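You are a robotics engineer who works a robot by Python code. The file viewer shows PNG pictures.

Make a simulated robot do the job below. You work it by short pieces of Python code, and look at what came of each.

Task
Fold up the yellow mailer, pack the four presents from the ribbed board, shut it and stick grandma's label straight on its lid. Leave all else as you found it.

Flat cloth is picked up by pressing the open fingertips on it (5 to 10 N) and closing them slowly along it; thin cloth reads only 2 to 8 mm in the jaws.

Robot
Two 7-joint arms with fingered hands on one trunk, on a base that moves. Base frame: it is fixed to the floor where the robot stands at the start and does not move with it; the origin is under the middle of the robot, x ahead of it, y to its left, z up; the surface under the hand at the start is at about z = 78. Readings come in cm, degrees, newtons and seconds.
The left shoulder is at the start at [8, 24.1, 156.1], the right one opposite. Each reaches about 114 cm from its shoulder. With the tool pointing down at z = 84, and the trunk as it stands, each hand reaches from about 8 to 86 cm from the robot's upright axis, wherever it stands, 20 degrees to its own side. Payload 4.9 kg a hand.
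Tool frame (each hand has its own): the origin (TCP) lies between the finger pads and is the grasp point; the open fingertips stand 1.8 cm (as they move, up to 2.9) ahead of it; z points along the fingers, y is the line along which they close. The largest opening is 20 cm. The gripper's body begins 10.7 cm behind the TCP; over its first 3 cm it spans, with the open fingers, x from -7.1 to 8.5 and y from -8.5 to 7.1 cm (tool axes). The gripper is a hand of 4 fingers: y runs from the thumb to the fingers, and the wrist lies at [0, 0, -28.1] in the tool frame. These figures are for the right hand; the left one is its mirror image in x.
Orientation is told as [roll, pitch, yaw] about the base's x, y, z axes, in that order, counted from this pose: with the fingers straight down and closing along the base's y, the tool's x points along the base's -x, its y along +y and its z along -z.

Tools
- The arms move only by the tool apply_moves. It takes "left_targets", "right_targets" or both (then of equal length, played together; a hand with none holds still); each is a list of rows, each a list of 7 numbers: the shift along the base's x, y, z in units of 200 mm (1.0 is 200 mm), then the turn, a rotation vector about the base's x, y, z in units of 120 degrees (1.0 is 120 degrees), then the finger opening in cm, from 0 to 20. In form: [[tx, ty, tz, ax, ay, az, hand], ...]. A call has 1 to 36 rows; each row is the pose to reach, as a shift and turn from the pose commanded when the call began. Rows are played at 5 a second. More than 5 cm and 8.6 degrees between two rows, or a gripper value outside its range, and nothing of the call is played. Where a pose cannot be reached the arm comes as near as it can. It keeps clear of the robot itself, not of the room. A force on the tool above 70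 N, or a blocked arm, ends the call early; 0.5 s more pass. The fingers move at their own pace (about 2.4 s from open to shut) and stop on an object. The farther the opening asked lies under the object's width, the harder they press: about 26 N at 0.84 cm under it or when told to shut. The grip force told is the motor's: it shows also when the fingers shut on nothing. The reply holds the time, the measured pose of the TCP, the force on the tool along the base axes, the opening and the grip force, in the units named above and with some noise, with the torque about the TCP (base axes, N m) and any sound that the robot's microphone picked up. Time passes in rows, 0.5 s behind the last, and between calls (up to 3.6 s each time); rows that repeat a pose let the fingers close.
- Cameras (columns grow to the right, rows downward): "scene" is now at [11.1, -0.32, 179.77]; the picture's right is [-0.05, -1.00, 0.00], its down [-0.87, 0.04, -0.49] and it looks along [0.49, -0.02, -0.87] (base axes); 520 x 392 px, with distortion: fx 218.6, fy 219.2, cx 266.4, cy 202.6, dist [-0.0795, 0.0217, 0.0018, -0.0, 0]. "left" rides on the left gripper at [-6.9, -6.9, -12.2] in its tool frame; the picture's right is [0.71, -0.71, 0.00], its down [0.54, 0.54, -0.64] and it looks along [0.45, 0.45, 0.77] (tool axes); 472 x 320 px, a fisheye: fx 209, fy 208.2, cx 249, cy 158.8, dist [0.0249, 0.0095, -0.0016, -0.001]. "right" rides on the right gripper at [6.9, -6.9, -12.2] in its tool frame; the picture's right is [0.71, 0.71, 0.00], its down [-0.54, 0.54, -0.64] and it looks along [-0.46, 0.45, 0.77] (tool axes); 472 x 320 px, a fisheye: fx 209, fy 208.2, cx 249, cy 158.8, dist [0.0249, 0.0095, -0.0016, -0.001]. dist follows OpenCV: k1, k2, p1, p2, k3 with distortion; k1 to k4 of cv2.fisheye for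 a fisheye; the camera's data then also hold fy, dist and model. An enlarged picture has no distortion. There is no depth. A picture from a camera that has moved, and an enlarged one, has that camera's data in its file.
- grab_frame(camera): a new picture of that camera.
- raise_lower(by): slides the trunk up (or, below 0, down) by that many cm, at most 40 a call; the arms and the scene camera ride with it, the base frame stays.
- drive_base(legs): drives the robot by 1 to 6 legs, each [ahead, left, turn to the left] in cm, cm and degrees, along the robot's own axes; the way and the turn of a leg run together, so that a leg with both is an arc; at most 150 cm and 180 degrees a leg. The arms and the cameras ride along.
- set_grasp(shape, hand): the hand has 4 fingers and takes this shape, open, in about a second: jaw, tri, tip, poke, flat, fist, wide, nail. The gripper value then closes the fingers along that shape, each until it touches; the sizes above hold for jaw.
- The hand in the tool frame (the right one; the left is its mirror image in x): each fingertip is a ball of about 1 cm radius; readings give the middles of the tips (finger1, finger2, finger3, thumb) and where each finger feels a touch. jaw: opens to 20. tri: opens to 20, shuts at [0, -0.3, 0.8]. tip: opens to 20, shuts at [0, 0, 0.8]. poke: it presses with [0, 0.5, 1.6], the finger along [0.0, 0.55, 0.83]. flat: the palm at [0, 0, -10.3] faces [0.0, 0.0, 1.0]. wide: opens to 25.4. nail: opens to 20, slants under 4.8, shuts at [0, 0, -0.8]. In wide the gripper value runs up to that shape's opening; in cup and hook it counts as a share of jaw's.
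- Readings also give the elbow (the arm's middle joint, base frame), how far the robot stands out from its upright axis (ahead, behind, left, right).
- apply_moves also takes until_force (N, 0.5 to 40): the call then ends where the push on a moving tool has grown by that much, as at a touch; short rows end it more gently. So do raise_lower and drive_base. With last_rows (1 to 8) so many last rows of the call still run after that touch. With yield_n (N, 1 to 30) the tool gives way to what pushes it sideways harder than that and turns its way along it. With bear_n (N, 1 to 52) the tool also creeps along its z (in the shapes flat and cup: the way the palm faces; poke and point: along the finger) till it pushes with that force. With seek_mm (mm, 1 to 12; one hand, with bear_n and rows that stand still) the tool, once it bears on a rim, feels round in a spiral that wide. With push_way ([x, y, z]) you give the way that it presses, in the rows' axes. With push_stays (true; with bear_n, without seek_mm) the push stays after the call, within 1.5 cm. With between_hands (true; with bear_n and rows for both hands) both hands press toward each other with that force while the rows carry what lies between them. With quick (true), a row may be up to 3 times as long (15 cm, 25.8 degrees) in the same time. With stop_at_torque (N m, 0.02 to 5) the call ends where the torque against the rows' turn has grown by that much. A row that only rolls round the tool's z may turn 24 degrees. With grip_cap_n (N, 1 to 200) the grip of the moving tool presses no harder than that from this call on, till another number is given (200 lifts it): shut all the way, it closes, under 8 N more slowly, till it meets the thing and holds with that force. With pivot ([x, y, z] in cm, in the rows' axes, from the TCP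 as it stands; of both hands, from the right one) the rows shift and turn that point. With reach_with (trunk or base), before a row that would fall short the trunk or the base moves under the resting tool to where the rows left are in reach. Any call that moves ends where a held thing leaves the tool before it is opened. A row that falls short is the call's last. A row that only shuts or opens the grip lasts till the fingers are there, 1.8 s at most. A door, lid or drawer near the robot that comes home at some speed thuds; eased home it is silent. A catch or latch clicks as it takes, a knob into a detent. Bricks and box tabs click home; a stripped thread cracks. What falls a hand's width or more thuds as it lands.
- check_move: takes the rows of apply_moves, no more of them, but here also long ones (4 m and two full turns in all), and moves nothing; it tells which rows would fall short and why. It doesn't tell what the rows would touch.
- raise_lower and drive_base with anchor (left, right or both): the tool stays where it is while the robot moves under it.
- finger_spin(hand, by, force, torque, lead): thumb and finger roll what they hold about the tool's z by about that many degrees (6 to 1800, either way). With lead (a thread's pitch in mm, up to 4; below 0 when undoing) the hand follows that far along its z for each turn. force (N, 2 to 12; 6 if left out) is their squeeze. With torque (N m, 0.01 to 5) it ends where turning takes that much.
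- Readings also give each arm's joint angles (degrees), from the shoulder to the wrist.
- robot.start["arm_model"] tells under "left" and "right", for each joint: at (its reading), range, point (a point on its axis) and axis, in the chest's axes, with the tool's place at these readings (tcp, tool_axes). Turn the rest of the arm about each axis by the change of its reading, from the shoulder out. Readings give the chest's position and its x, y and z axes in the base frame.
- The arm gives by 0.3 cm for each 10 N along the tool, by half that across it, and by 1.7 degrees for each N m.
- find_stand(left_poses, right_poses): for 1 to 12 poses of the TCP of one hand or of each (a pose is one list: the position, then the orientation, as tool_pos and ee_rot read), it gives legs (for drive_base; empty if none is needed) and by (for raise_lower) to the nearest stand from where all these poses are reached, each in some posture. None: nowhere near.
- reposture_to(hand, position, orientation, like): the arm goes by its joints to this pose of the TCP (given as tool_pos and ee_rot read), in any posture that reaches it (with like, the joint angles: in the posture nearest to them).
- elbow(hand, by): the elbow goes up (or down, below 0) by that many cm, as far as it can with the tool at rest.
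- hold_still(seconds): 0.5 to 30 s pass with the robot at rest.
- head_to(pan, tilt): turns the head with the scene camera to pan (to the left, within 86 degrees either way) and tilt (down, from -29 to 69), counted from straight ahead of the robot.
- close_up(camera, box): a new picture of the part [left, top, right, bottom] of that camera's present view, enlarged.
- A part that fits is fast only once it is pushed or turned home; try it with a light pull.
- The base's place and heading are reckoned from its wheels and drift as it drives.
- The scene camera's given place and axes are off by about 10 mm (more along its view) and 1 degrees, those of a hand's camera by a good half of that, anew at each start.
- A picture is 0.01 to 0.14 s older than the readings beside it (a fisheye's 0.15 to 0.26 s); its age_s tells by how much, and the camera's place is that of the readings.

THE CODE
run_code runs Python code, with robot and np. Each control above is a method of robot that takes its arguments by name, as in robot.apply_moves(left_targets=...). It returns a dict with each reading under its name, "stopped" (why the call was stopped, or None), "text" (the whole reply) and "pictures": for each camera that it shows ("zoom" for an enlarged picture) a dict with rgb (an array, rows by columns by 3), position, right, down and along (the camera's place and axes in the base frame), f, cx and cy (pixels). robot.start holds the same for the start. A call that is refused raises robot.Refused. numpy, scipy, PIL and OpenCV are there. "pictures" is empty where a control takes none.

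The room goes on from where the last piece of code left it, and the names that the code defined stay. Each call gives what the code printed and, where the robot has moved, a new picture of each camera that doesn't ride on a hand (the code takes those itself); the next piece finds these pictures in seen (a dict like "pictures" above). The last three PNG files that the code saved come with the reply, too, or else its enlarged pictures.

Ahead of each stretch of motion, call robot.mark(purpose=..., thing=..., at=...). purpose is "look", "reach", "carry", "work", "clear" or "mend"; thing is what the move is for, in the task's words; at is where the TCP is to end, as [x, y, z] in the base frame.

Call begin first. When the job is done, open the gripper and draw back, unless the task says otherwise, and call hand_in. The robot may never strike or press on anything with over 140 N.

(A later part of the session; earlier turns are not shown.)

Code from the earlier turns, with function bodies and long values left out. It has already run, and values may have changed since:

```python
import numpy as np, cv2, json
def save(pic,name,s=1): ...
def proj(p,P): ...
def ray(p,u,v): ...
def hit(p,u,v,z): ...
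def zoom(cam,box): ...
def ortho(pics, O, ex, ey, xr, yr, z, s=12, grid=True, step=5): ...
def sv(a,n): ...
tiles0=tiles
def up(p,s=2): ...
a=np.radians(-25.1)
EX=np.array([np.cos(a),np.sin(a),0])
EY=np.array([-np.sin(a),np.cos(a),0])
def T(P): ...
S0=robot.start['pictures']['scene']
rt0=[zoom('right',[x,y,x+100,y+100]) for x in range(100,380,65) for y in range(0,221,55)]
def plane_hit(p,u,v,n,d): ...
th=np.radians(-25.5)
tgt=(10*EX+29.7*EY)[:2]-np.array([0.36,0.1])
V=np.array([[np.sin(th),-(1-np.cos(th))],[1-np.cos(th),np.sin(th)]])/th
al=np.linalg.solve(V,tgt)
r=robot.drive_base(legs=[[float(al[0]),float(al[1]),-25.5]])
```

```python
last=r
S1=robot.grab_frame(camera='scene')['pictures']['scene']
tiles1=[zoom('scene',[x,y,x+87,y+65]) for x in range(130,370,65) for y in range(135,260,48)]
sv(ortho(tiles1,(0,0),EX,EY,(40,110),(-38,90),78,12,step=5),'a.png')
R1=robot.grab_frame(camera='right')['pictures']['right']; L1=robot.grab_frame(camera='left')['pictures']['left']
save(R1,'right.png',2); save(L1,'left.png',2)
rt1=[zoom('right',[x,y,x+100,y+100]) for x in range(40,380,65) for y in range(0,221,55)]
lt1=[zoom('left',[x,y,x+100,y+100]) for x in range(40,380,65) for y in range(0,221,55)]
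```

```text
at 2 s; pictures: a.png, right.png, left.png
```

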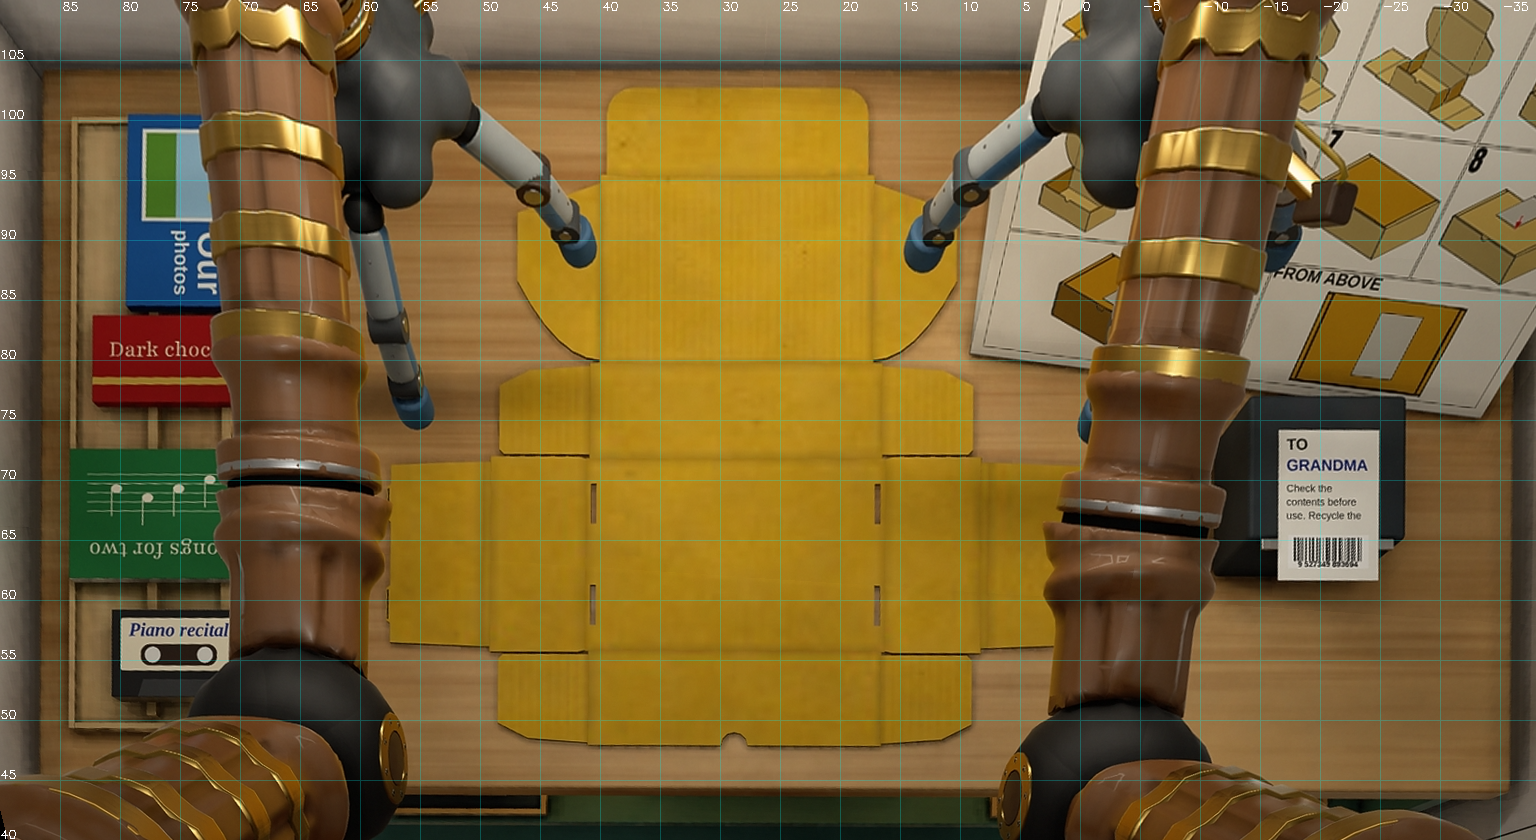

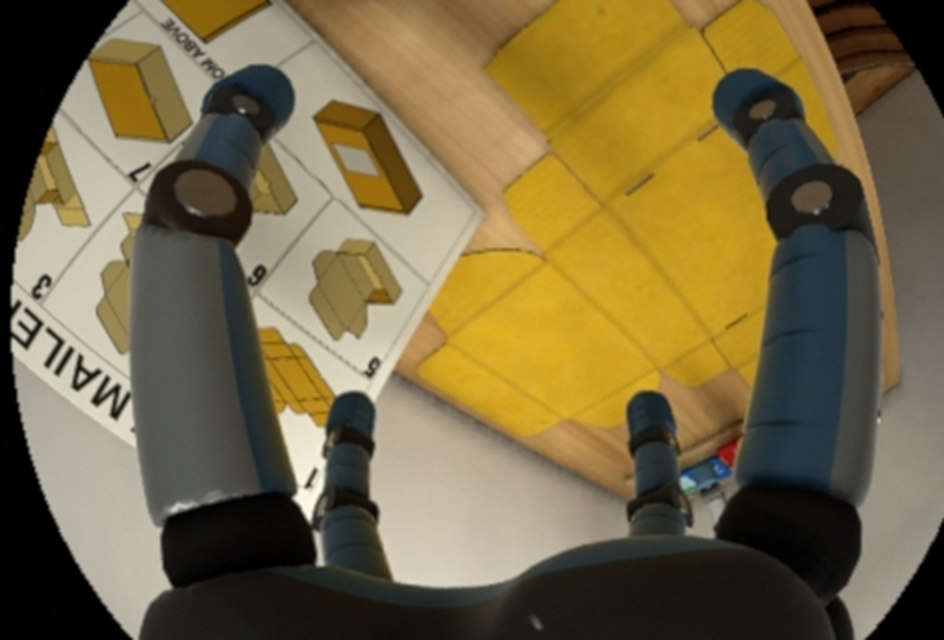

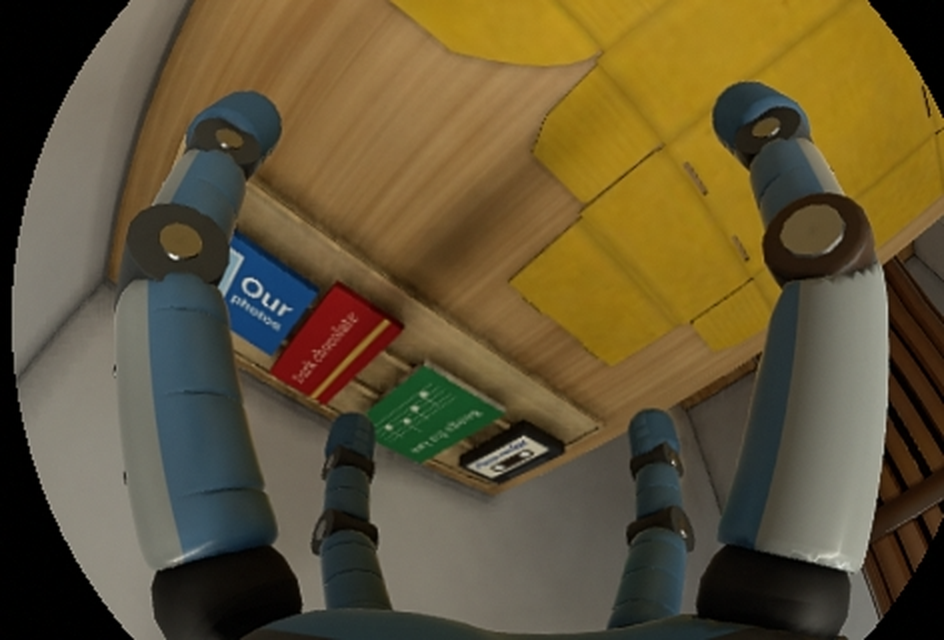

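```python
def enh(a): 
    a=a.astype(np.float32); b=cv2.GaussianBlur(a,(0,0),12); return np.clip(b+(a-b)*2.5,0,255).astype(np.uint8)
sv(enh(ortho(lt1,(0,0),EX,EY,(45,100),(20,62),78,24,step=5)),'a.png')
sv(enh(ortho(rt1,(0,0),EX,EY,(45,105),(-3,50),78,22,step=5)),'b.png')
sv(enh(ortho(tiles1,(0,0),EX,EY,(45,105),(-3,60),78,22,step=5)),'c.png')
```

```text
at 2 s; pictures: a.png, b.png, c.png
```

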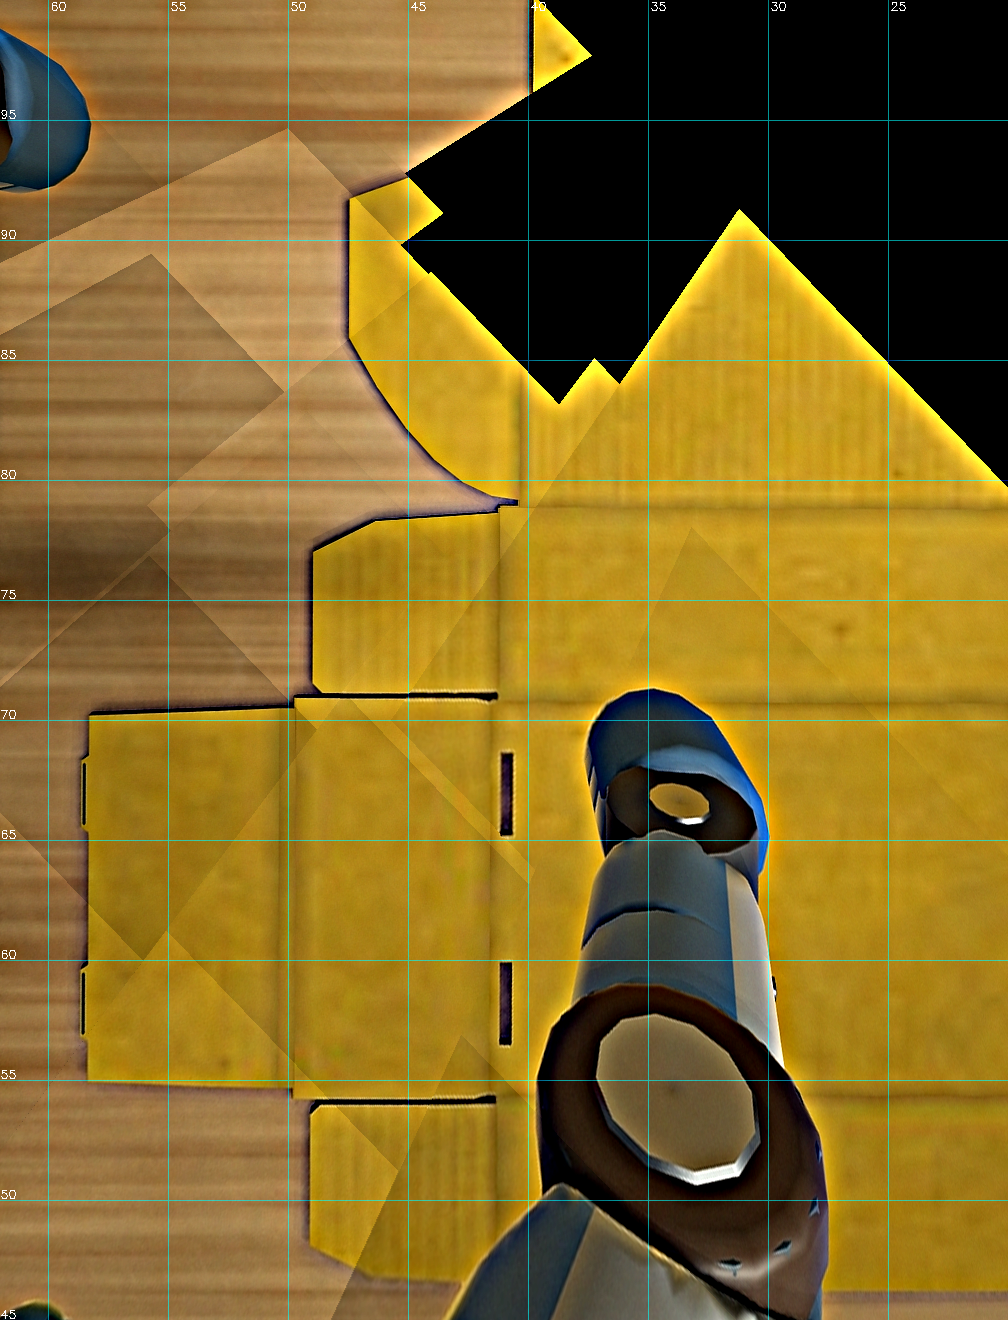

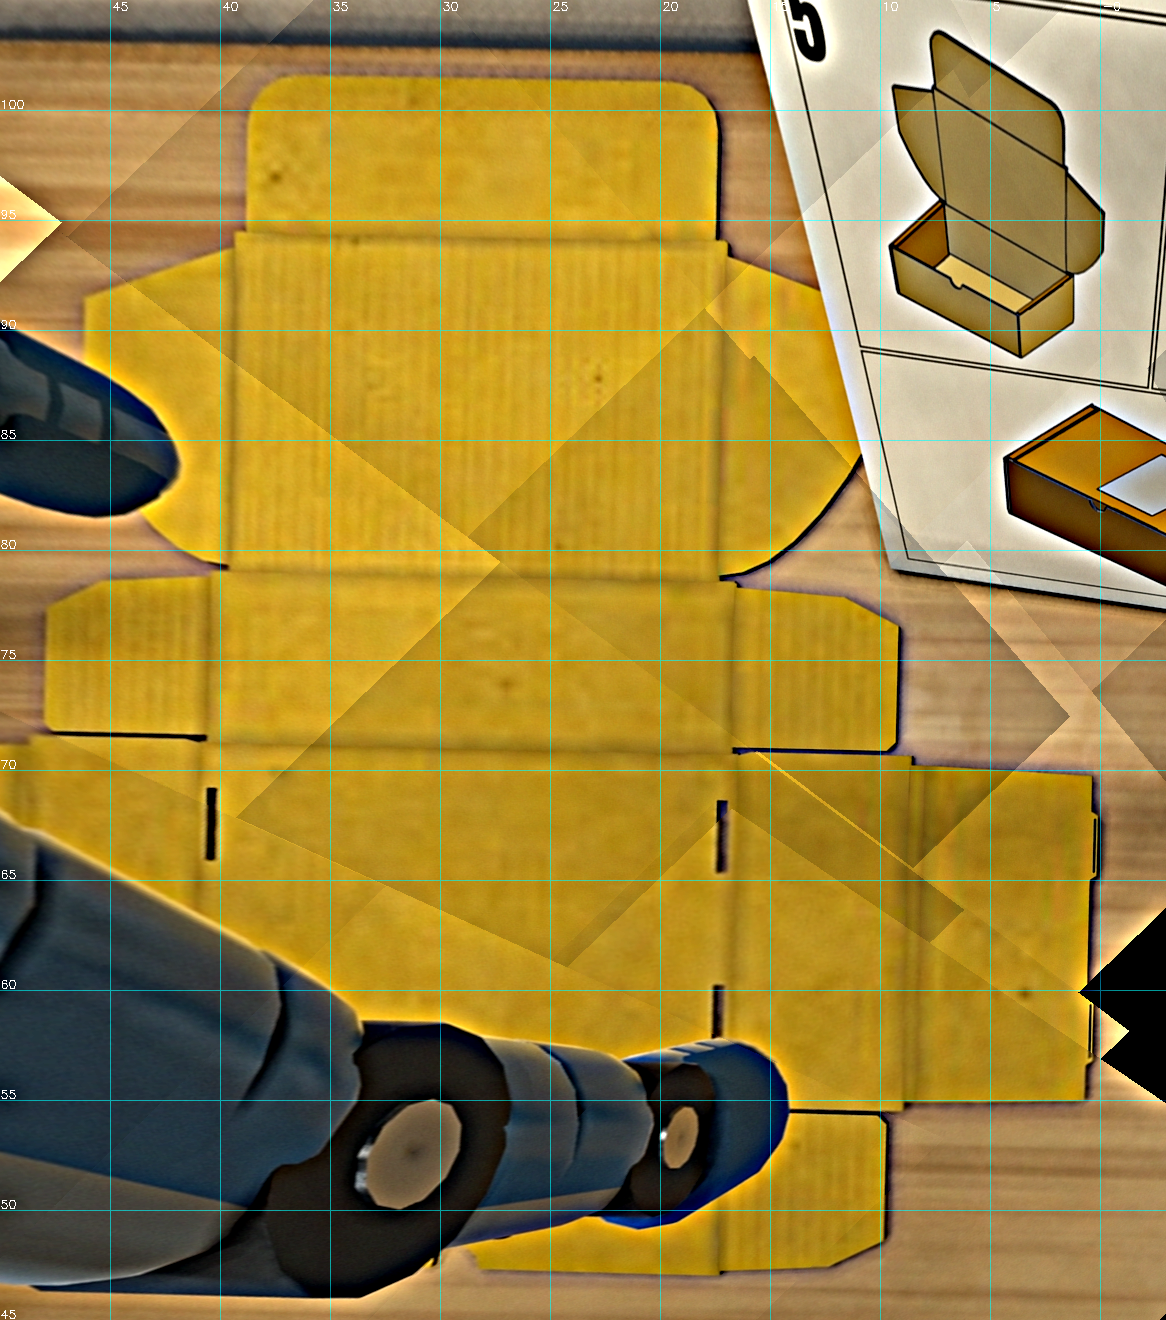

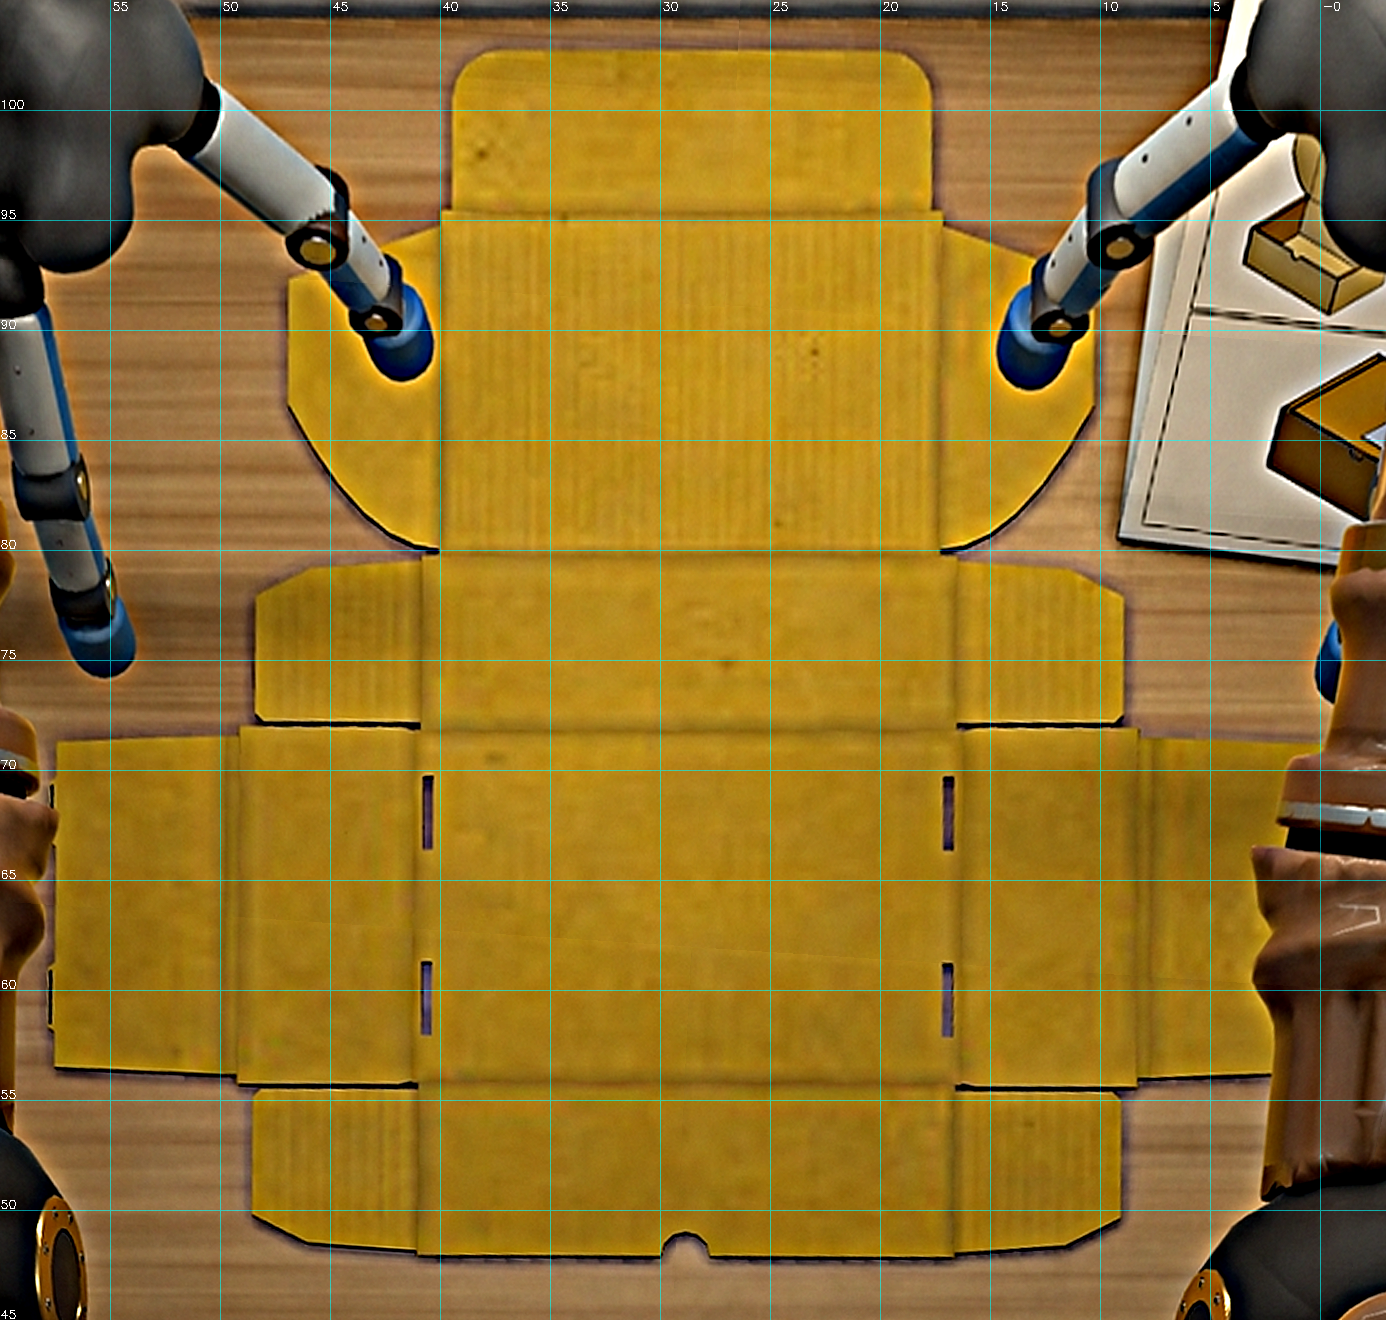

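```python
from scipy.spatial.transform import Rotation as Ro
from scipy.optimize import least_squares
R00=np.diag([-1.,1,-1])
def rotm(rpy): return Ro.from_euler('xyz',rpy,degrees=True).as_matrix()@R00
def pose(r,h): return np.array(r[h+'_tool_pos'],float), rotm(r[h+'_ee_rot'])
def corr(p,c):
    # c: 3 shifts (cm) and 3 turns (deg) in the camera's own axes; p may be a zoom, with p['base'] axes
    B=p['B']; dR=B@Ro.from_rotvec(np.radians(c[3:])).as_matrix()@B.T
    q=dict(p); q['position']=p['position']+B@c[:3]
    for k in('right','down','along'): q[k]=dR@p[k]
    return q
def setB(p,full=None):
    f=full or p; p['B']=np.stack([f['right'],f['down'],f['along']],1); return p
for p in (S1,L1,R1): setB(p)
for t in tiles1: setB(t,S1)
for t in lt1: setB(t,L1)
for t in rt1: setB(t,R1)
print(np.allclose(lt1[0]['along'],L1['along']),np.allclose(tiles1[0]['along'],S1['along']))
oL=dict(P1L=(349,199),P2L=(349,337),P3L=(313,551),P4L=(294,696),P5L=(89,715),P6L=(88,1081),P7L=(292,1099),P8L=(310,1247),P9L=(507,794),P10L=(505.5,1004))
oR=dict(P1L=(85,297),P3L=(46,610),P9L=(211,824),P11L=(235,232),P11R=(727,241),P3R=(899,626),P4R=(912,756),P5R=(1091,775),P6R=(1086,1099),P7R=(903,1110),P8R=(885,1240),P9R=(722,836),P12R=(721,1274))
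oS=dict(P1L=(288,280),P2L=(289,405),P3L=(255,597),P4L=(240,726),P5L=(57,742),P6L=(54,1067),P7L=(237,1082),P8L=(252,1214),P9L=(428,812),P10L=(426.5,998),P11L=(442,211),P11R=(942,211),P2R=(1094,405),P3R=(1124,598),P4R=(1139,729),P7R=(1137,1086),P8R=(1121,1217),P9R=(948,813),P10R=(947.5,1000),P12L=(416,1254),P12R=(955,1257))
def o2w(xy,s,u1,v1): return (u1-xy[1]/s)*EX+(v1-xy[0]/s)*EY+np.array([0,0,78.])
OBS=[]  # cam, pic, name or 3d point, pixel, sigma
for cam,p,o,s,u1,v1 in(('left',L1,oL,24,100,62),('right',R1,oR,22,105,50),('scene',S1,oS,22,105,60)):
    for k,xy in o.items(): OBS.append((cam,p,k,proj(p,o2w(xy,s,u1,v1)),0.4 if cam!='scene' else 0.15))
for h,i,xy in(('left',3,(401,349)),('left',2,(105,648)),('right',1,(1031,357))):
    P,Rm=pose(last,h); OBS.append(('scene',S1,P+Rm@np.array(last[h+'_fingertips'][i]),proj(S1,o2w(xy,22,105,60)),0.5))
    print(proj(S1,OBS[-1][2]),OBS[-1][3])
def mp(d,k):
    s=1 if k[-1]=='L' else -1; n=k[:-1]
    t={'P1':(d[0],d[1]),'P2':(d[2],d[1]),'P3':(d[3],d[4]),'P8':(-d[3],d[4]),'P4':(d[5],d[6]),'P7':(-d[5],d[6]),'P5':(d[7],d[8]),'P6':(-d[7],d[8]),'P9':(d[9],d[10]),'P10':(-d[9],d[10]),'P11':(d[11],d[12]),'P12':(-d[13],d[14])}[n]
    return t[0],s*t[1]
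d0=[28.6,18.3,22.9,14.1,19.7,8.2,20.4,7.5,28.8,4.3,11.85,31.6,11.35,15.8,12.2]
CI=dict(scene=0,left=6,right=12)
def res(x):
    c=x[:18]; u,v,z,ang=x[18:22]; d=x[22:]; ex=np.array([np.cos(np.radians(ang)),np.sin(np.radians(ang)),0]); ey=np.array([-ex[1],ex[0],0])
    out=list(c/np.array([.8,.8,1.2,.7,.7,.7]+[.4,.4,.6,.4,.4,.4]*2))+[(z-78.15)/0.5]
    for cam,p,k,uv,sg in OBS:
        if isinstance(k,str): a_,b_=mp(d,k); P=u*EX+v*EY+a_*ex+b_*ey+np.array([0,0,z])
        else: P=k
        out+=list((proj(corr(p,c[CI[cam]:CI[cam]+6]),P)-uv)/sg)
    return np.array(out)
so=least_squares(res,np.r_[np.zeros(18),63,28.8,78.15,-25.1,d0]); np.set_printoptions(precision=2,suppress=True,linewidth=160)
sd=np.sqrt(np.diag(np.linalg.inv(so.jac.T@so.jac)))
print(so.x[:18].reshape(3,6),so.x[18:22],sd[18:22],so.x[22:],np.sqrt(np.mean(so.fun[19:]**2)))
```

```text
True True
[233.14460703 186.92150264] [234.0567393  187.01967122]
[207.605175   208.68230182] [208.38355029 210.03637804]
[284.80318993 185.48547439] [285.18892149 184.74429618]
[[-0.18  0.13  0.07  0.   -0.11  0.74]
 [-0.1  -0.41 -0.05  0.32 -0.58  0.42]
 [-0.34  0.66 -0.18 -0.39  0.27 -0.19]] [ 63.53  29.3   78.56 -26.04] [0.19 0.14 0.3  0.22] [28.26 18.2  22.64 13.96 19.62  8.06 20.32  7.36 28.58  4.21 11.75 31.41 11.3  15.76 12.17] 0.3574786593825295
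at 2 s; pictures: none, as the robot has not moved
```

```python
CAL={k:so.x[i:i+6].copy() for k,i in CI.items()}
O=so.x[18]*EX+so.x[19]*EY; an=np.radians(-26.05)
RW=np.array([[np.cos(an),-np.sin(an),0],[np.sin(an),np.cos(an),0],[0,0,1]])
def w2b(p): return O+np.asarray(p,float)@RW.T
def b2w(p): return (np.asarray(p,float)-O)@RW
print(O,b2w([20.89,21.64,0]))
robot.mark(purpose='reach',thing='yellow mailer',at=[float(x) for x in last['left_tool_pos']])
r=robot.set_grasp(shape='nail',hand='left'); r=robot.set_grasp(shape='poke',hand='right'); last=r; print(r['text'])
sv(up(zoom('scene',[170,130,260,220]),2),'a.png'); sv(up(zoom('scene',[270,130,360,220]),2),'b.png')
a1=robot.grab_frame(camera='left')['pictures']['left']; a2=robot.grab_frame(camera='right')['pictures']['right']
sv(np.vstack([up(a1,2),up(a2,2)]),'c.png')
```

```text
[69.96 -0.42  0.  ] [-53.77  -1.73   0.  ]
clock: 4.7
left_tool_pos: [92.86, 12.97, 94.85]
left_ee_rot: [0.0, 0.0, -26.1]
left_ft_force: [-0.5, 0.2, -0.4]
left_moment: [0.02, 0.0, -0.02]
left_opening: 19.97
left_grasp_force: 0.1
left_shape: nail
left_fingertips: [[-14.61, -0.02, -1.29], [0.02, 11.0, 0.85], [14.61, 0.03, -1.32], [0.01, -11.0, 0.74]]
left_joint angles: [-1.2, 19.9, 0.8, 86.6, -0.3, -106.4, 90.3]
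left_elbow: [55.85, 31.2, 115.7]
right_tool_pos: [69.11, -26.03, 100.67]
right_ee_rot: [0.0, 0.1, -26.1]
right_ft_force: [-0.5, -1.1, 0.0]
right_moment: [0.02, 0.01, 0.0]
right_opening: 0.0
right_grasp_force: 0.1
right_shape: poke
right_fingertips: [[3.31, 0.07, -3.6], [0.07, 3.33, -3.61], [-3.07, -0.03, -3.53], [0.0, 0.25, 0.77]]
right_joint angles: [-25.2, 18.5, 28.6, 99.6, -9.7, -115.6, -96.4]
right_elbow: [35.36, -5.48, 114.83]
trunk travel left (down, up): [-57.9, 26.1]
robot x, y, heading: [20.92, 21.65, -26.1]
stands out: [84.3, 30.0, 35.6, 34.5]
chest position: [21.65, 21.57, 156.14]
chest axes: [[0.8982, -0.4395, -0.0041], [0.4395, 0.8982, -0.0002], [0.0038, -0.0016, 1.0]]
head pan, tilt: [-2.7, 60.4]
at 5 s; pictures: scene, a.png, b.png, c.png
```

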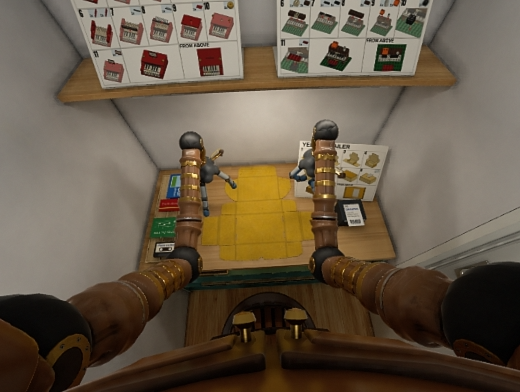

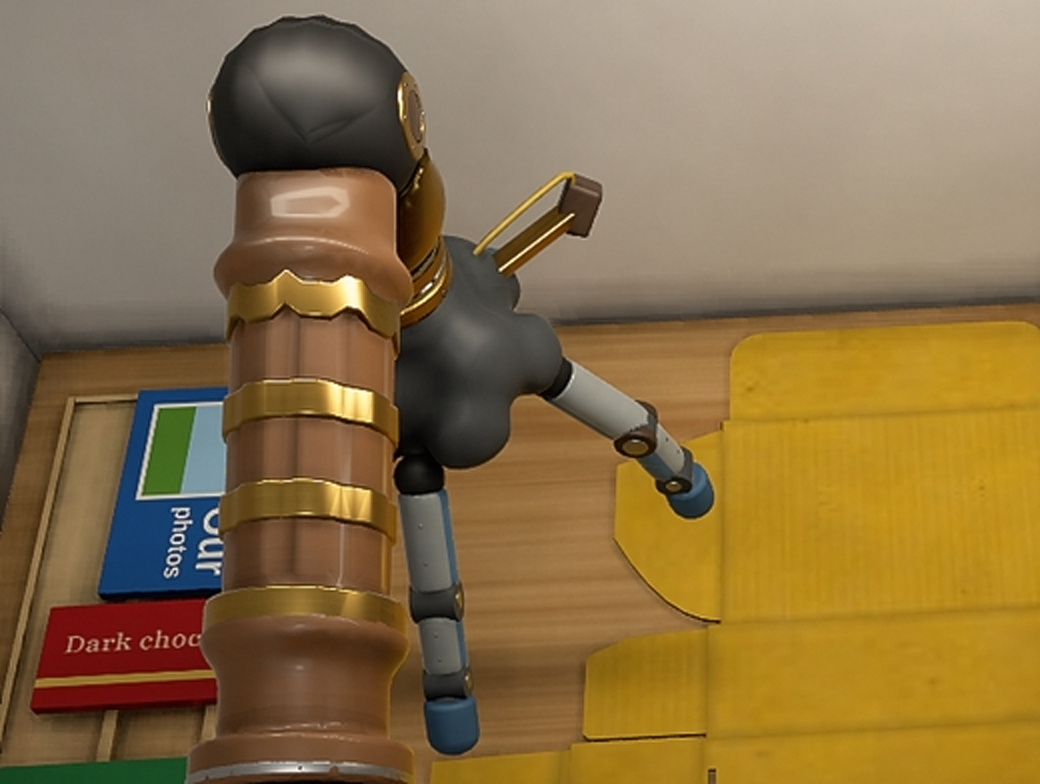

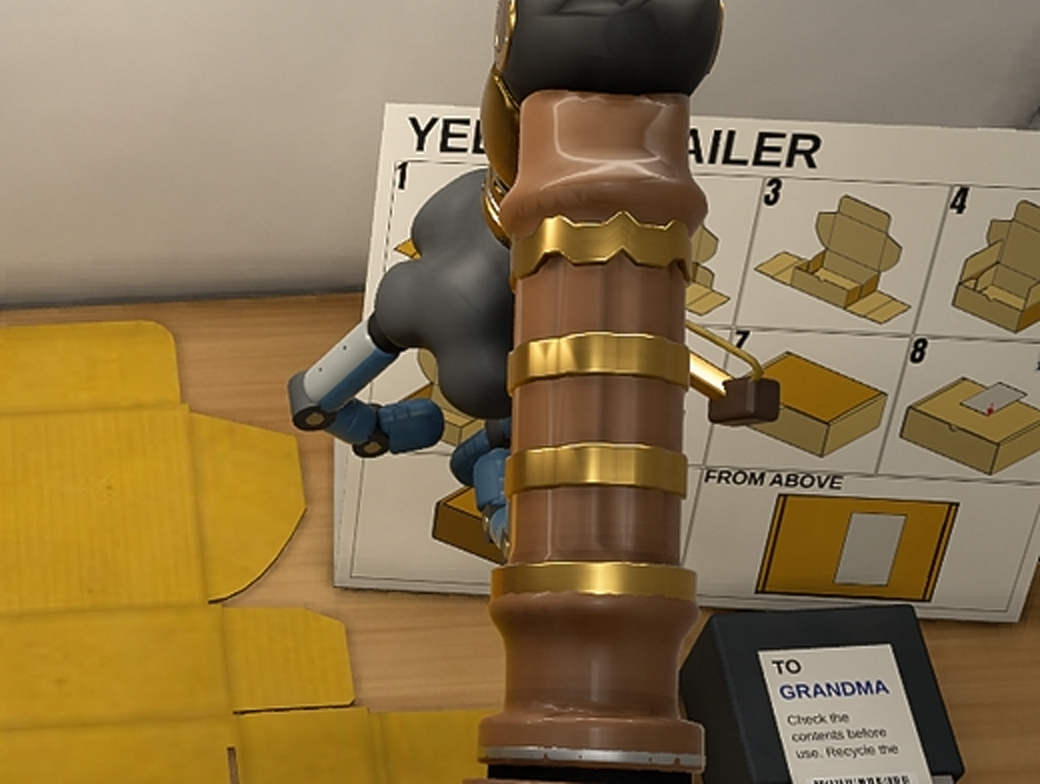

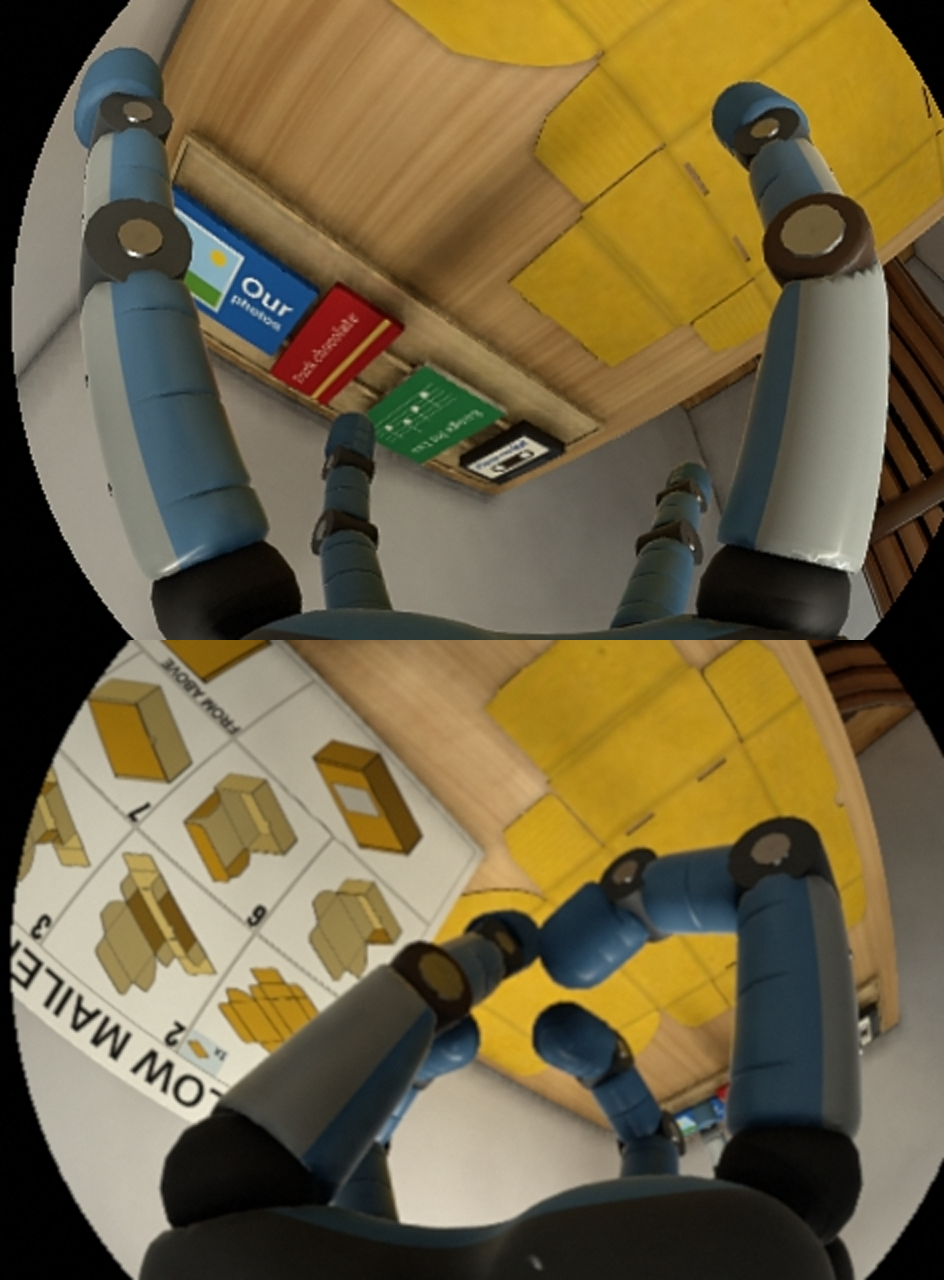

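```python
from scipy.spatial.transform import Slerp
from scipy.interpolate import PchipInterpolator
nrm=lambda v: np.asarray(v,float)/np.linalg.norm(v)
A=lambda *x: np.array(x,float)
def ori(z,y):
    z=nrm(z); y=np.asarray(y,float); y=nrm(y-z*(y@z)); return np.stack([np.cross(y,z),y,z],1)
def rz(d): return Ro.from_euler('z',d,degrees=True).as_matrix()
def rot(ax,d): return Ro.from_rotvec(nrm(ax)*np.radians(d)).as_matrix()
def tilt(yaw,ta=0,tb=0):
    # tool turned by yaw about its axis, then leaned so that it points ta deg ahead and tb deg to the left
    R=rz(yaw)@R00; t=np.hypot(ta,tb)
    return R if t<1e-9 else rot([tb,-ta,0],t)@R
def wp(h,r=None):
    P,R=pose(r or last,h); return b2w(P),RW.T@R
def wf(h,r=None): return np.array((r or last)[h+'_ft_force'])@RW
def tips(h,r=None):
    P,R=wp(h,r); return P+np.array((r or last)[h+'_fingertips'])@R.T
OPEN={'left':20.,'right':0.}
def cmdpose(h):
    P,R=wp(h); F=wf(h)
    if np.linalg.norm(F)>3:
        z=R[:,2]; P=P-0.015*F-0.015*z*(F@z)
    return P,R
def status(r=None):
    r=r or last
    print('t',r['clock'],'stopped:',r['stopped'],{k:v for k,v in r.items() if k not in robot.start and k!='pictures'})
    for h in('left','right'):
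        P,R=wp(h,r); print(h,P,'z',R[:,2],'y',R[:,1],'F',wf(h,r),'M',np.array(r[h+'_moment'])@RW,'open',r[h+'_opening'],'grip',r[h+'_grasp_force'],'q',r[h+'_joint angles'],'elb',b2w(r[h+'_elbow']))
def path(h,wps,v=4.0,w=7.5,n=None,start=None,smooth=True):
    # wps: (pos,R,open[,speed]); None keeps the one before. Gives dense rows.
    P,R=start[:2] if start else cmdpose(h); o=start[2] if start else OPEN[h]
    Ps,Rs,Os,ts=[P],[R],[o],[0.]
    for q in wps:
        p=Ps[-1] if q[0] is None else np.asarray(q[0],float); r_=Rs[-1] if q[1] is None else q[1]; o=Os[-1] if len(q)<3 or q[2] is None else q[2]
        vv=q[3] if len(q)>3 else v
        an=np.degrees(Ro.from_matrix(r_@Rs[-1].T).magnitude())
        ts.append(ts[-1]+max(np.linalg.norm(p-Ps[-1])/vv,an/w,abs(o-Os[-1])/2.0,0.05)); Ps.append(p); Rs.append(r_); Os.append(o)
    ts=np.array(ts); N=n or max(1,int(np.ceil(ts[-1]-1e-6)))
    while True:
        t=np.linspace(0,ts[-1],N+1); t[-1]=ts[-1]
        pp=PchipInterpolator(ts,np.array(Ps))(t) if smooth and len(ts)>2 else np.stack([np.interp(t,ts,np.array(Ps)[:,i]) for i in range(3)],1)
        rr=Slerp(ts,Ro.from_matrix(Rs))(t); oo=np.interp(t,ts,Os)
        if np.linalg.norm(np.diff(pp,axis=0),axis=1).max()<4.9 and np.degrees((rr[1:]*rr[:-1].inv()).magnitude()).max()<8.4: break
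        N+=1
    return [(pp[i],rr[i].as_matrix(),float(oo[i])) for i in range(1,N+1)]
def both(lw,rw,**k):
    n=max(len(path('left',lw,**k)),len(path('right',rw,**k)))
    while True:
        a,b=path('left',lw,n=n,**k),path('right',rw,n=n,**k)
        if len(a)==len(b): return a,b
        n=max(len(a),len(b))
def torows(seq,P0,R0):
    out=[]; prev=np.zeros(3)
    for p,R,o in seq:
        rv=Ro.from_matrix(R@R0.T).as_rotvec(); n_=np.linalg.norm(rv)
        if n_>1e-6:
            alt=rv*(1-2*np.pi/n_)
            if np.linalg.norm(alt-prev)<np.linalg.norm(rv-prev): rv=alt
        prev=rv
        out.append([float(x) for x in np.r_[RW@(p-P0)/20,np.degrees(RW@rv)/120,np.clip(o,0,25.4)]])
    return out
def mk(L,R):
    kw={}
    if L and R:
        n=max(len(L),len(R)); L=L+[L[-1]]*(n-len(L)); R=R+[R[-1]]*(n-len(R))
    if L: kw['left_targets']=torows(L,*cmdpose('left'))
    if R: kw['right_targets']=torows(R,*cmdpose('right'))
    return kw
def chk(L=None,R=None):
    c=robot.check_move(**mk(L,R)); return c
LOG=[]
def run(L=None,R=None,quiet=False,**k):
    global last
    last=robot.apply_moves(**mk(L,R),**k); LOG.append({a:b for a,b in last.items() if a!='pictures'})
    if L: OPEN['left']=L[-1][2]
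    if R: OPEN['right']=R[-1][2]
    if not quiet or last['stopped']: status()
    return last
def mark(p,t,at): robot.mark(purpose=p,thing=t,at=[round(float(x),1) for x in w2b(at)])
def shape(h,s):
    global last
    last=robot.set_grasp(shape=s,hand=h); OPEN[h]=float(min(20,last[h+'_opening'])) if s!='wide' else 25.4
def cam(c,box=None):
    f=robot.grab_frame(camera=c)['pictures'][c]; setB(f); p=f if box is None else setB(zoom(c,box),f)
    return toW(p,c)
def toW(p,c):
    q=corr(p,CAL[c]); q['raw']=p; q['cam']=c; q['position']=b2w(q['position'])
    for k in('right','down','along'): q[k]=q[k]@RW
    return q
status()
c=chk(L=path('left',[(A(-14.5,10.5,82),tilt(-90),4)]),R=path('right',[(A(2,-5,83),tilt(0,0,35),0)])); print({k:v for k,v in c.items() if k!='pictures'})
z=cam('scene',[170,130,260,220]); P,R=wp('left'); print(proj(z,P+R@A(-6.9,-6.9,-12.2))*2,proj(z,P+R@A(-10,-10,-18))*2,proj(z,P+R@A(0,0,-28.1))*2,proj(z,P+R@A(0,-5.9,-11.5))*2,proj(z,tips('left'))*2)
```

```text
t 4.7 stopped: None {}
left [14.7  22.09 94.85] z [ 0.  0. -1.] y [0. 1. 0.] F [-0.54 -0.04 -0.4 ] M [ 0.02  0.01 -0.02] open 19.97 grip 0.1 q [-1.2, 19.9, 0.8, 86.6, -0.3, -106.4, 90.3] elb [-26.56  22.21 115.7 ]
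right [ 10.48 -23.38 100.67] z [-0.  0. -1.] y [0. 1. 0.] F [ 0.03 -1.21  0.  ] M [0.01 0.02 0.  ] open 0.0 grip 0.1 q [-25.2, 18.5, 28.6, 99.6, -9.7, -115.6, -96.4] elb [-28.86 -19.74 114.83]
{'stopped': None, 'text': 'every row is in reach\nleft fingertips at the last pose, as now bent (base frame): [[54.9, 2.3, 83.4], [71.2, 10.6, 81.3], [67.7, 28.5, 83.4], [51.4, 20.2, 81.3]]\nright fingertips at the last pose, as now bent (base frame): [[65.5, -6.2, 86.1], [69.6, -5.2, 88.0], [71.2, -9.0, 86.1], [69.6, -5.3, 82.7]]', 'every row is in reach': '', 'left fingertips at the last pose, as now bent (base frame)': [[54.9, 2.3, 83.4], [71.2, 10.6, 81.3], [67.7, 28.5, 83.4], [51.4, 20.2, 81.3]], 'right fingertips at the last pose, as now bent (base frame)': [[65.5, -6.2, 86.1], [69.6, -5.2, 88.0], [71.2, -9.0, 86.1], [69.6, -5.3, 82.7]]}
[576.   251.02] [619.94 119.47] [327.35 130.17] [551.84 369.55] [[498.72 280.57]
 [287.74 523.87]
 [458.73 734.36]
 [690.02 501.76]]
at 5 s; pictures: scene, 144_zoom.png
```

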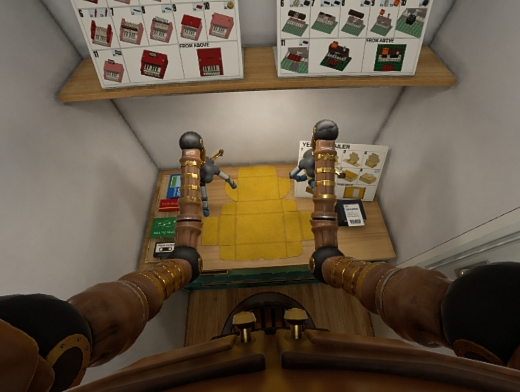

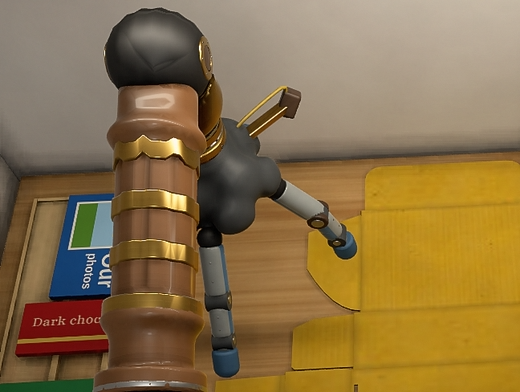

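```python
mark('reach','yellow mailer',A(2,-5.5,83))
shape('right','jaw')
RH=tilt(45,0,30)
L,R=both([(A(-8,14,90),tilt(-65),8),(A(-14.8,10.5,83),tilt(-90),3.5)],[(A(4,-12,92),tilt(30,0,20),6),(A(2,-5.5,83),RH,0)])
print(len(L),chk(L,R)['text'][:60])
run(L+[L[-1]]*2,R+[R[-1]]*2)
print(last['left_fingertips'],last['right_fingertips'])
a1=cam('left'); a2=cam('right'); sv(np.vstack([up(a1,2),up(a2,2)]),'a.png')
sv(up(cam('scene',[190,150,340,280]),2.2),'b.png')
```

```text
12 every row is in reach
left fingertips at the last pose, as n
t 9.8 stopped: None {'left_mean force': [-0.01, 0.08, -0.13], 'right_mean force': [-0.01, 0.27, 0.07], "left joints allow a turn about the tool's z of": [230.0, -120.0], "right joints allow a turn about the tool's z of": [300.0, -40.0]}
left [-15.03  10.39  83.11] z [-0.  0. -1.] y [ 1.  0. -0.] F [-0.44  0.67  1.2 ] M [-0.   -0.01  0.04] open 3.54 grip 0.1 q [-10.6, -16.5, -8.4, 110.9, -2.5, -94.7, 18.6] elb [-54.48  23.81 112.02]
right [ 1.45 -5.63 83.12] z [ 0.    0.5  -0.87] y [-0.71  0.61  0.35] F [ 0.58 -0.05 -0.7 ] M [-0.01  0.05  0.03] open 0.16 grip 0.1 q [-30.7, 2.6, 24.7, 87.8, 28.8, -87.0, -129.8] elb [-39.73 -23.92 111.37]
[[-14.55, -0.07, -1.29], [-0.05, 2.55, -0.86], [14.44, 0.03, -1.25], [-0.03, -2.68, -0.91]] [[0.94, -0.08, 0.99], [0.05, 1.22, 1.03], [-1.03, -0.14, 0.99], [-0.03, -1.62, 0.89]]
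at 10 s; pictures: scene, a.png, b.png
```

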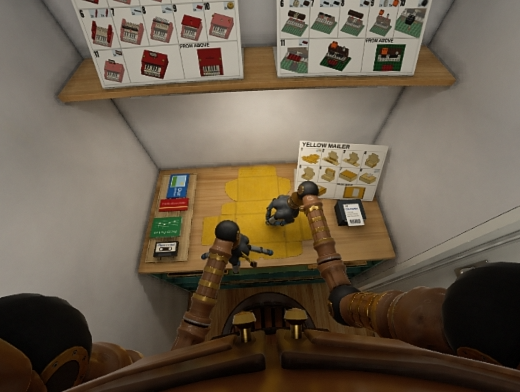

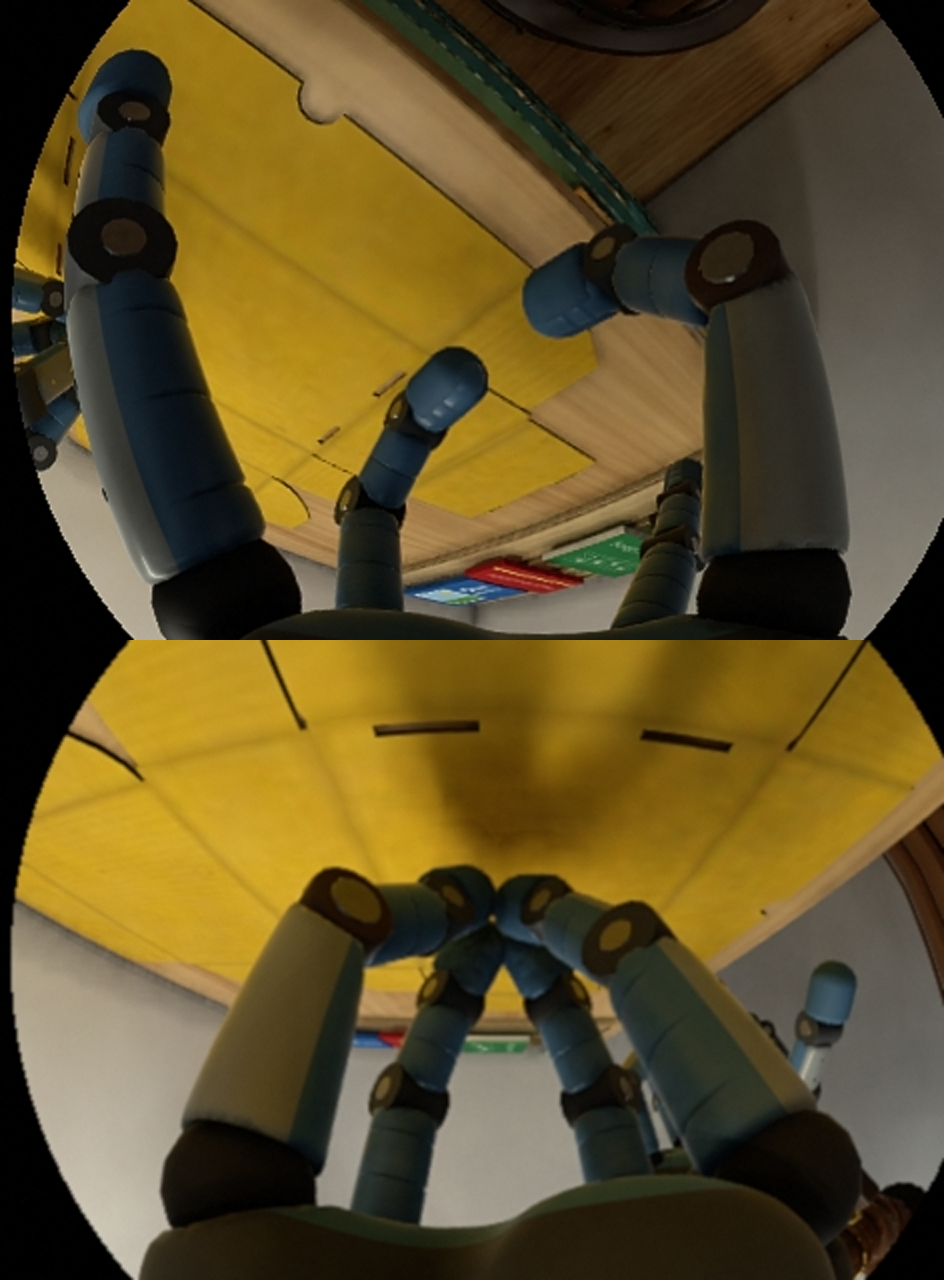

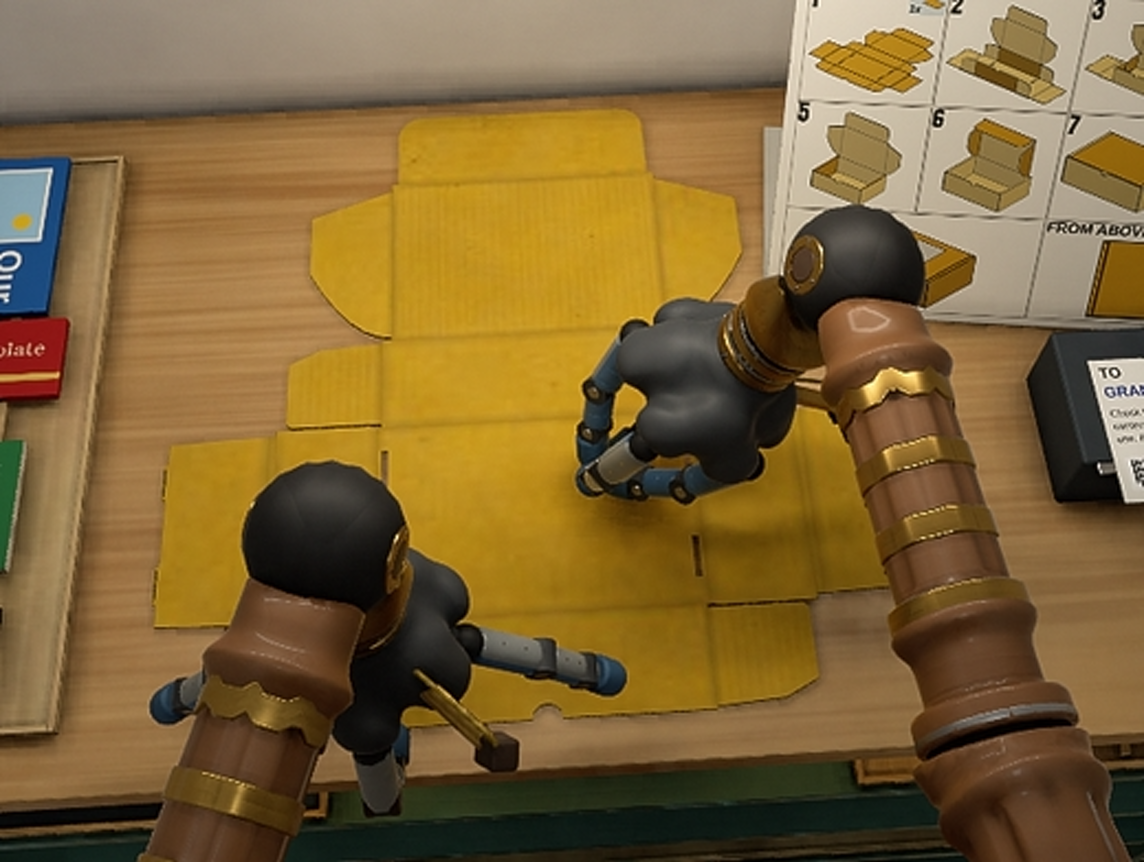

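```python
hover=last
tiles2=[cam('scene',[x,y,x+60,y+45]) for x in range(130,390,45) for y in range(135,260,34)]
L2=cam('left'); R2=cam('right')
lt2=[cam('left',[x,y,x+100,y+100]) for x in range(20,380,65) for y in range(0,221,55)]
rt2=[cam('right',[x,y,x+100,y+100]) for x in range(20,380,65) for y in range(0,221,55)]
def ow(pics,ar,br,z=78.5,s=20,step=5): return ortho(pics,(0,0),(1,0),(0,1),ar,br,z,s,step=step)
sv(enh(ow(lt2,(-22,18),(-10,32),s=26)),'a.png'); sv(enh(ow(rt2,(-20,25),(-18,25),s=24)),'b.png')
sv(up(cam('left',[190,110,340,220]),2.2),'c.png')
print([ (k,v) for k,v in last.items() if 'touch' in k or 'feel' in k])
```

```text
[]
at 10 s; pictures: a.png, b.png, c.png
```

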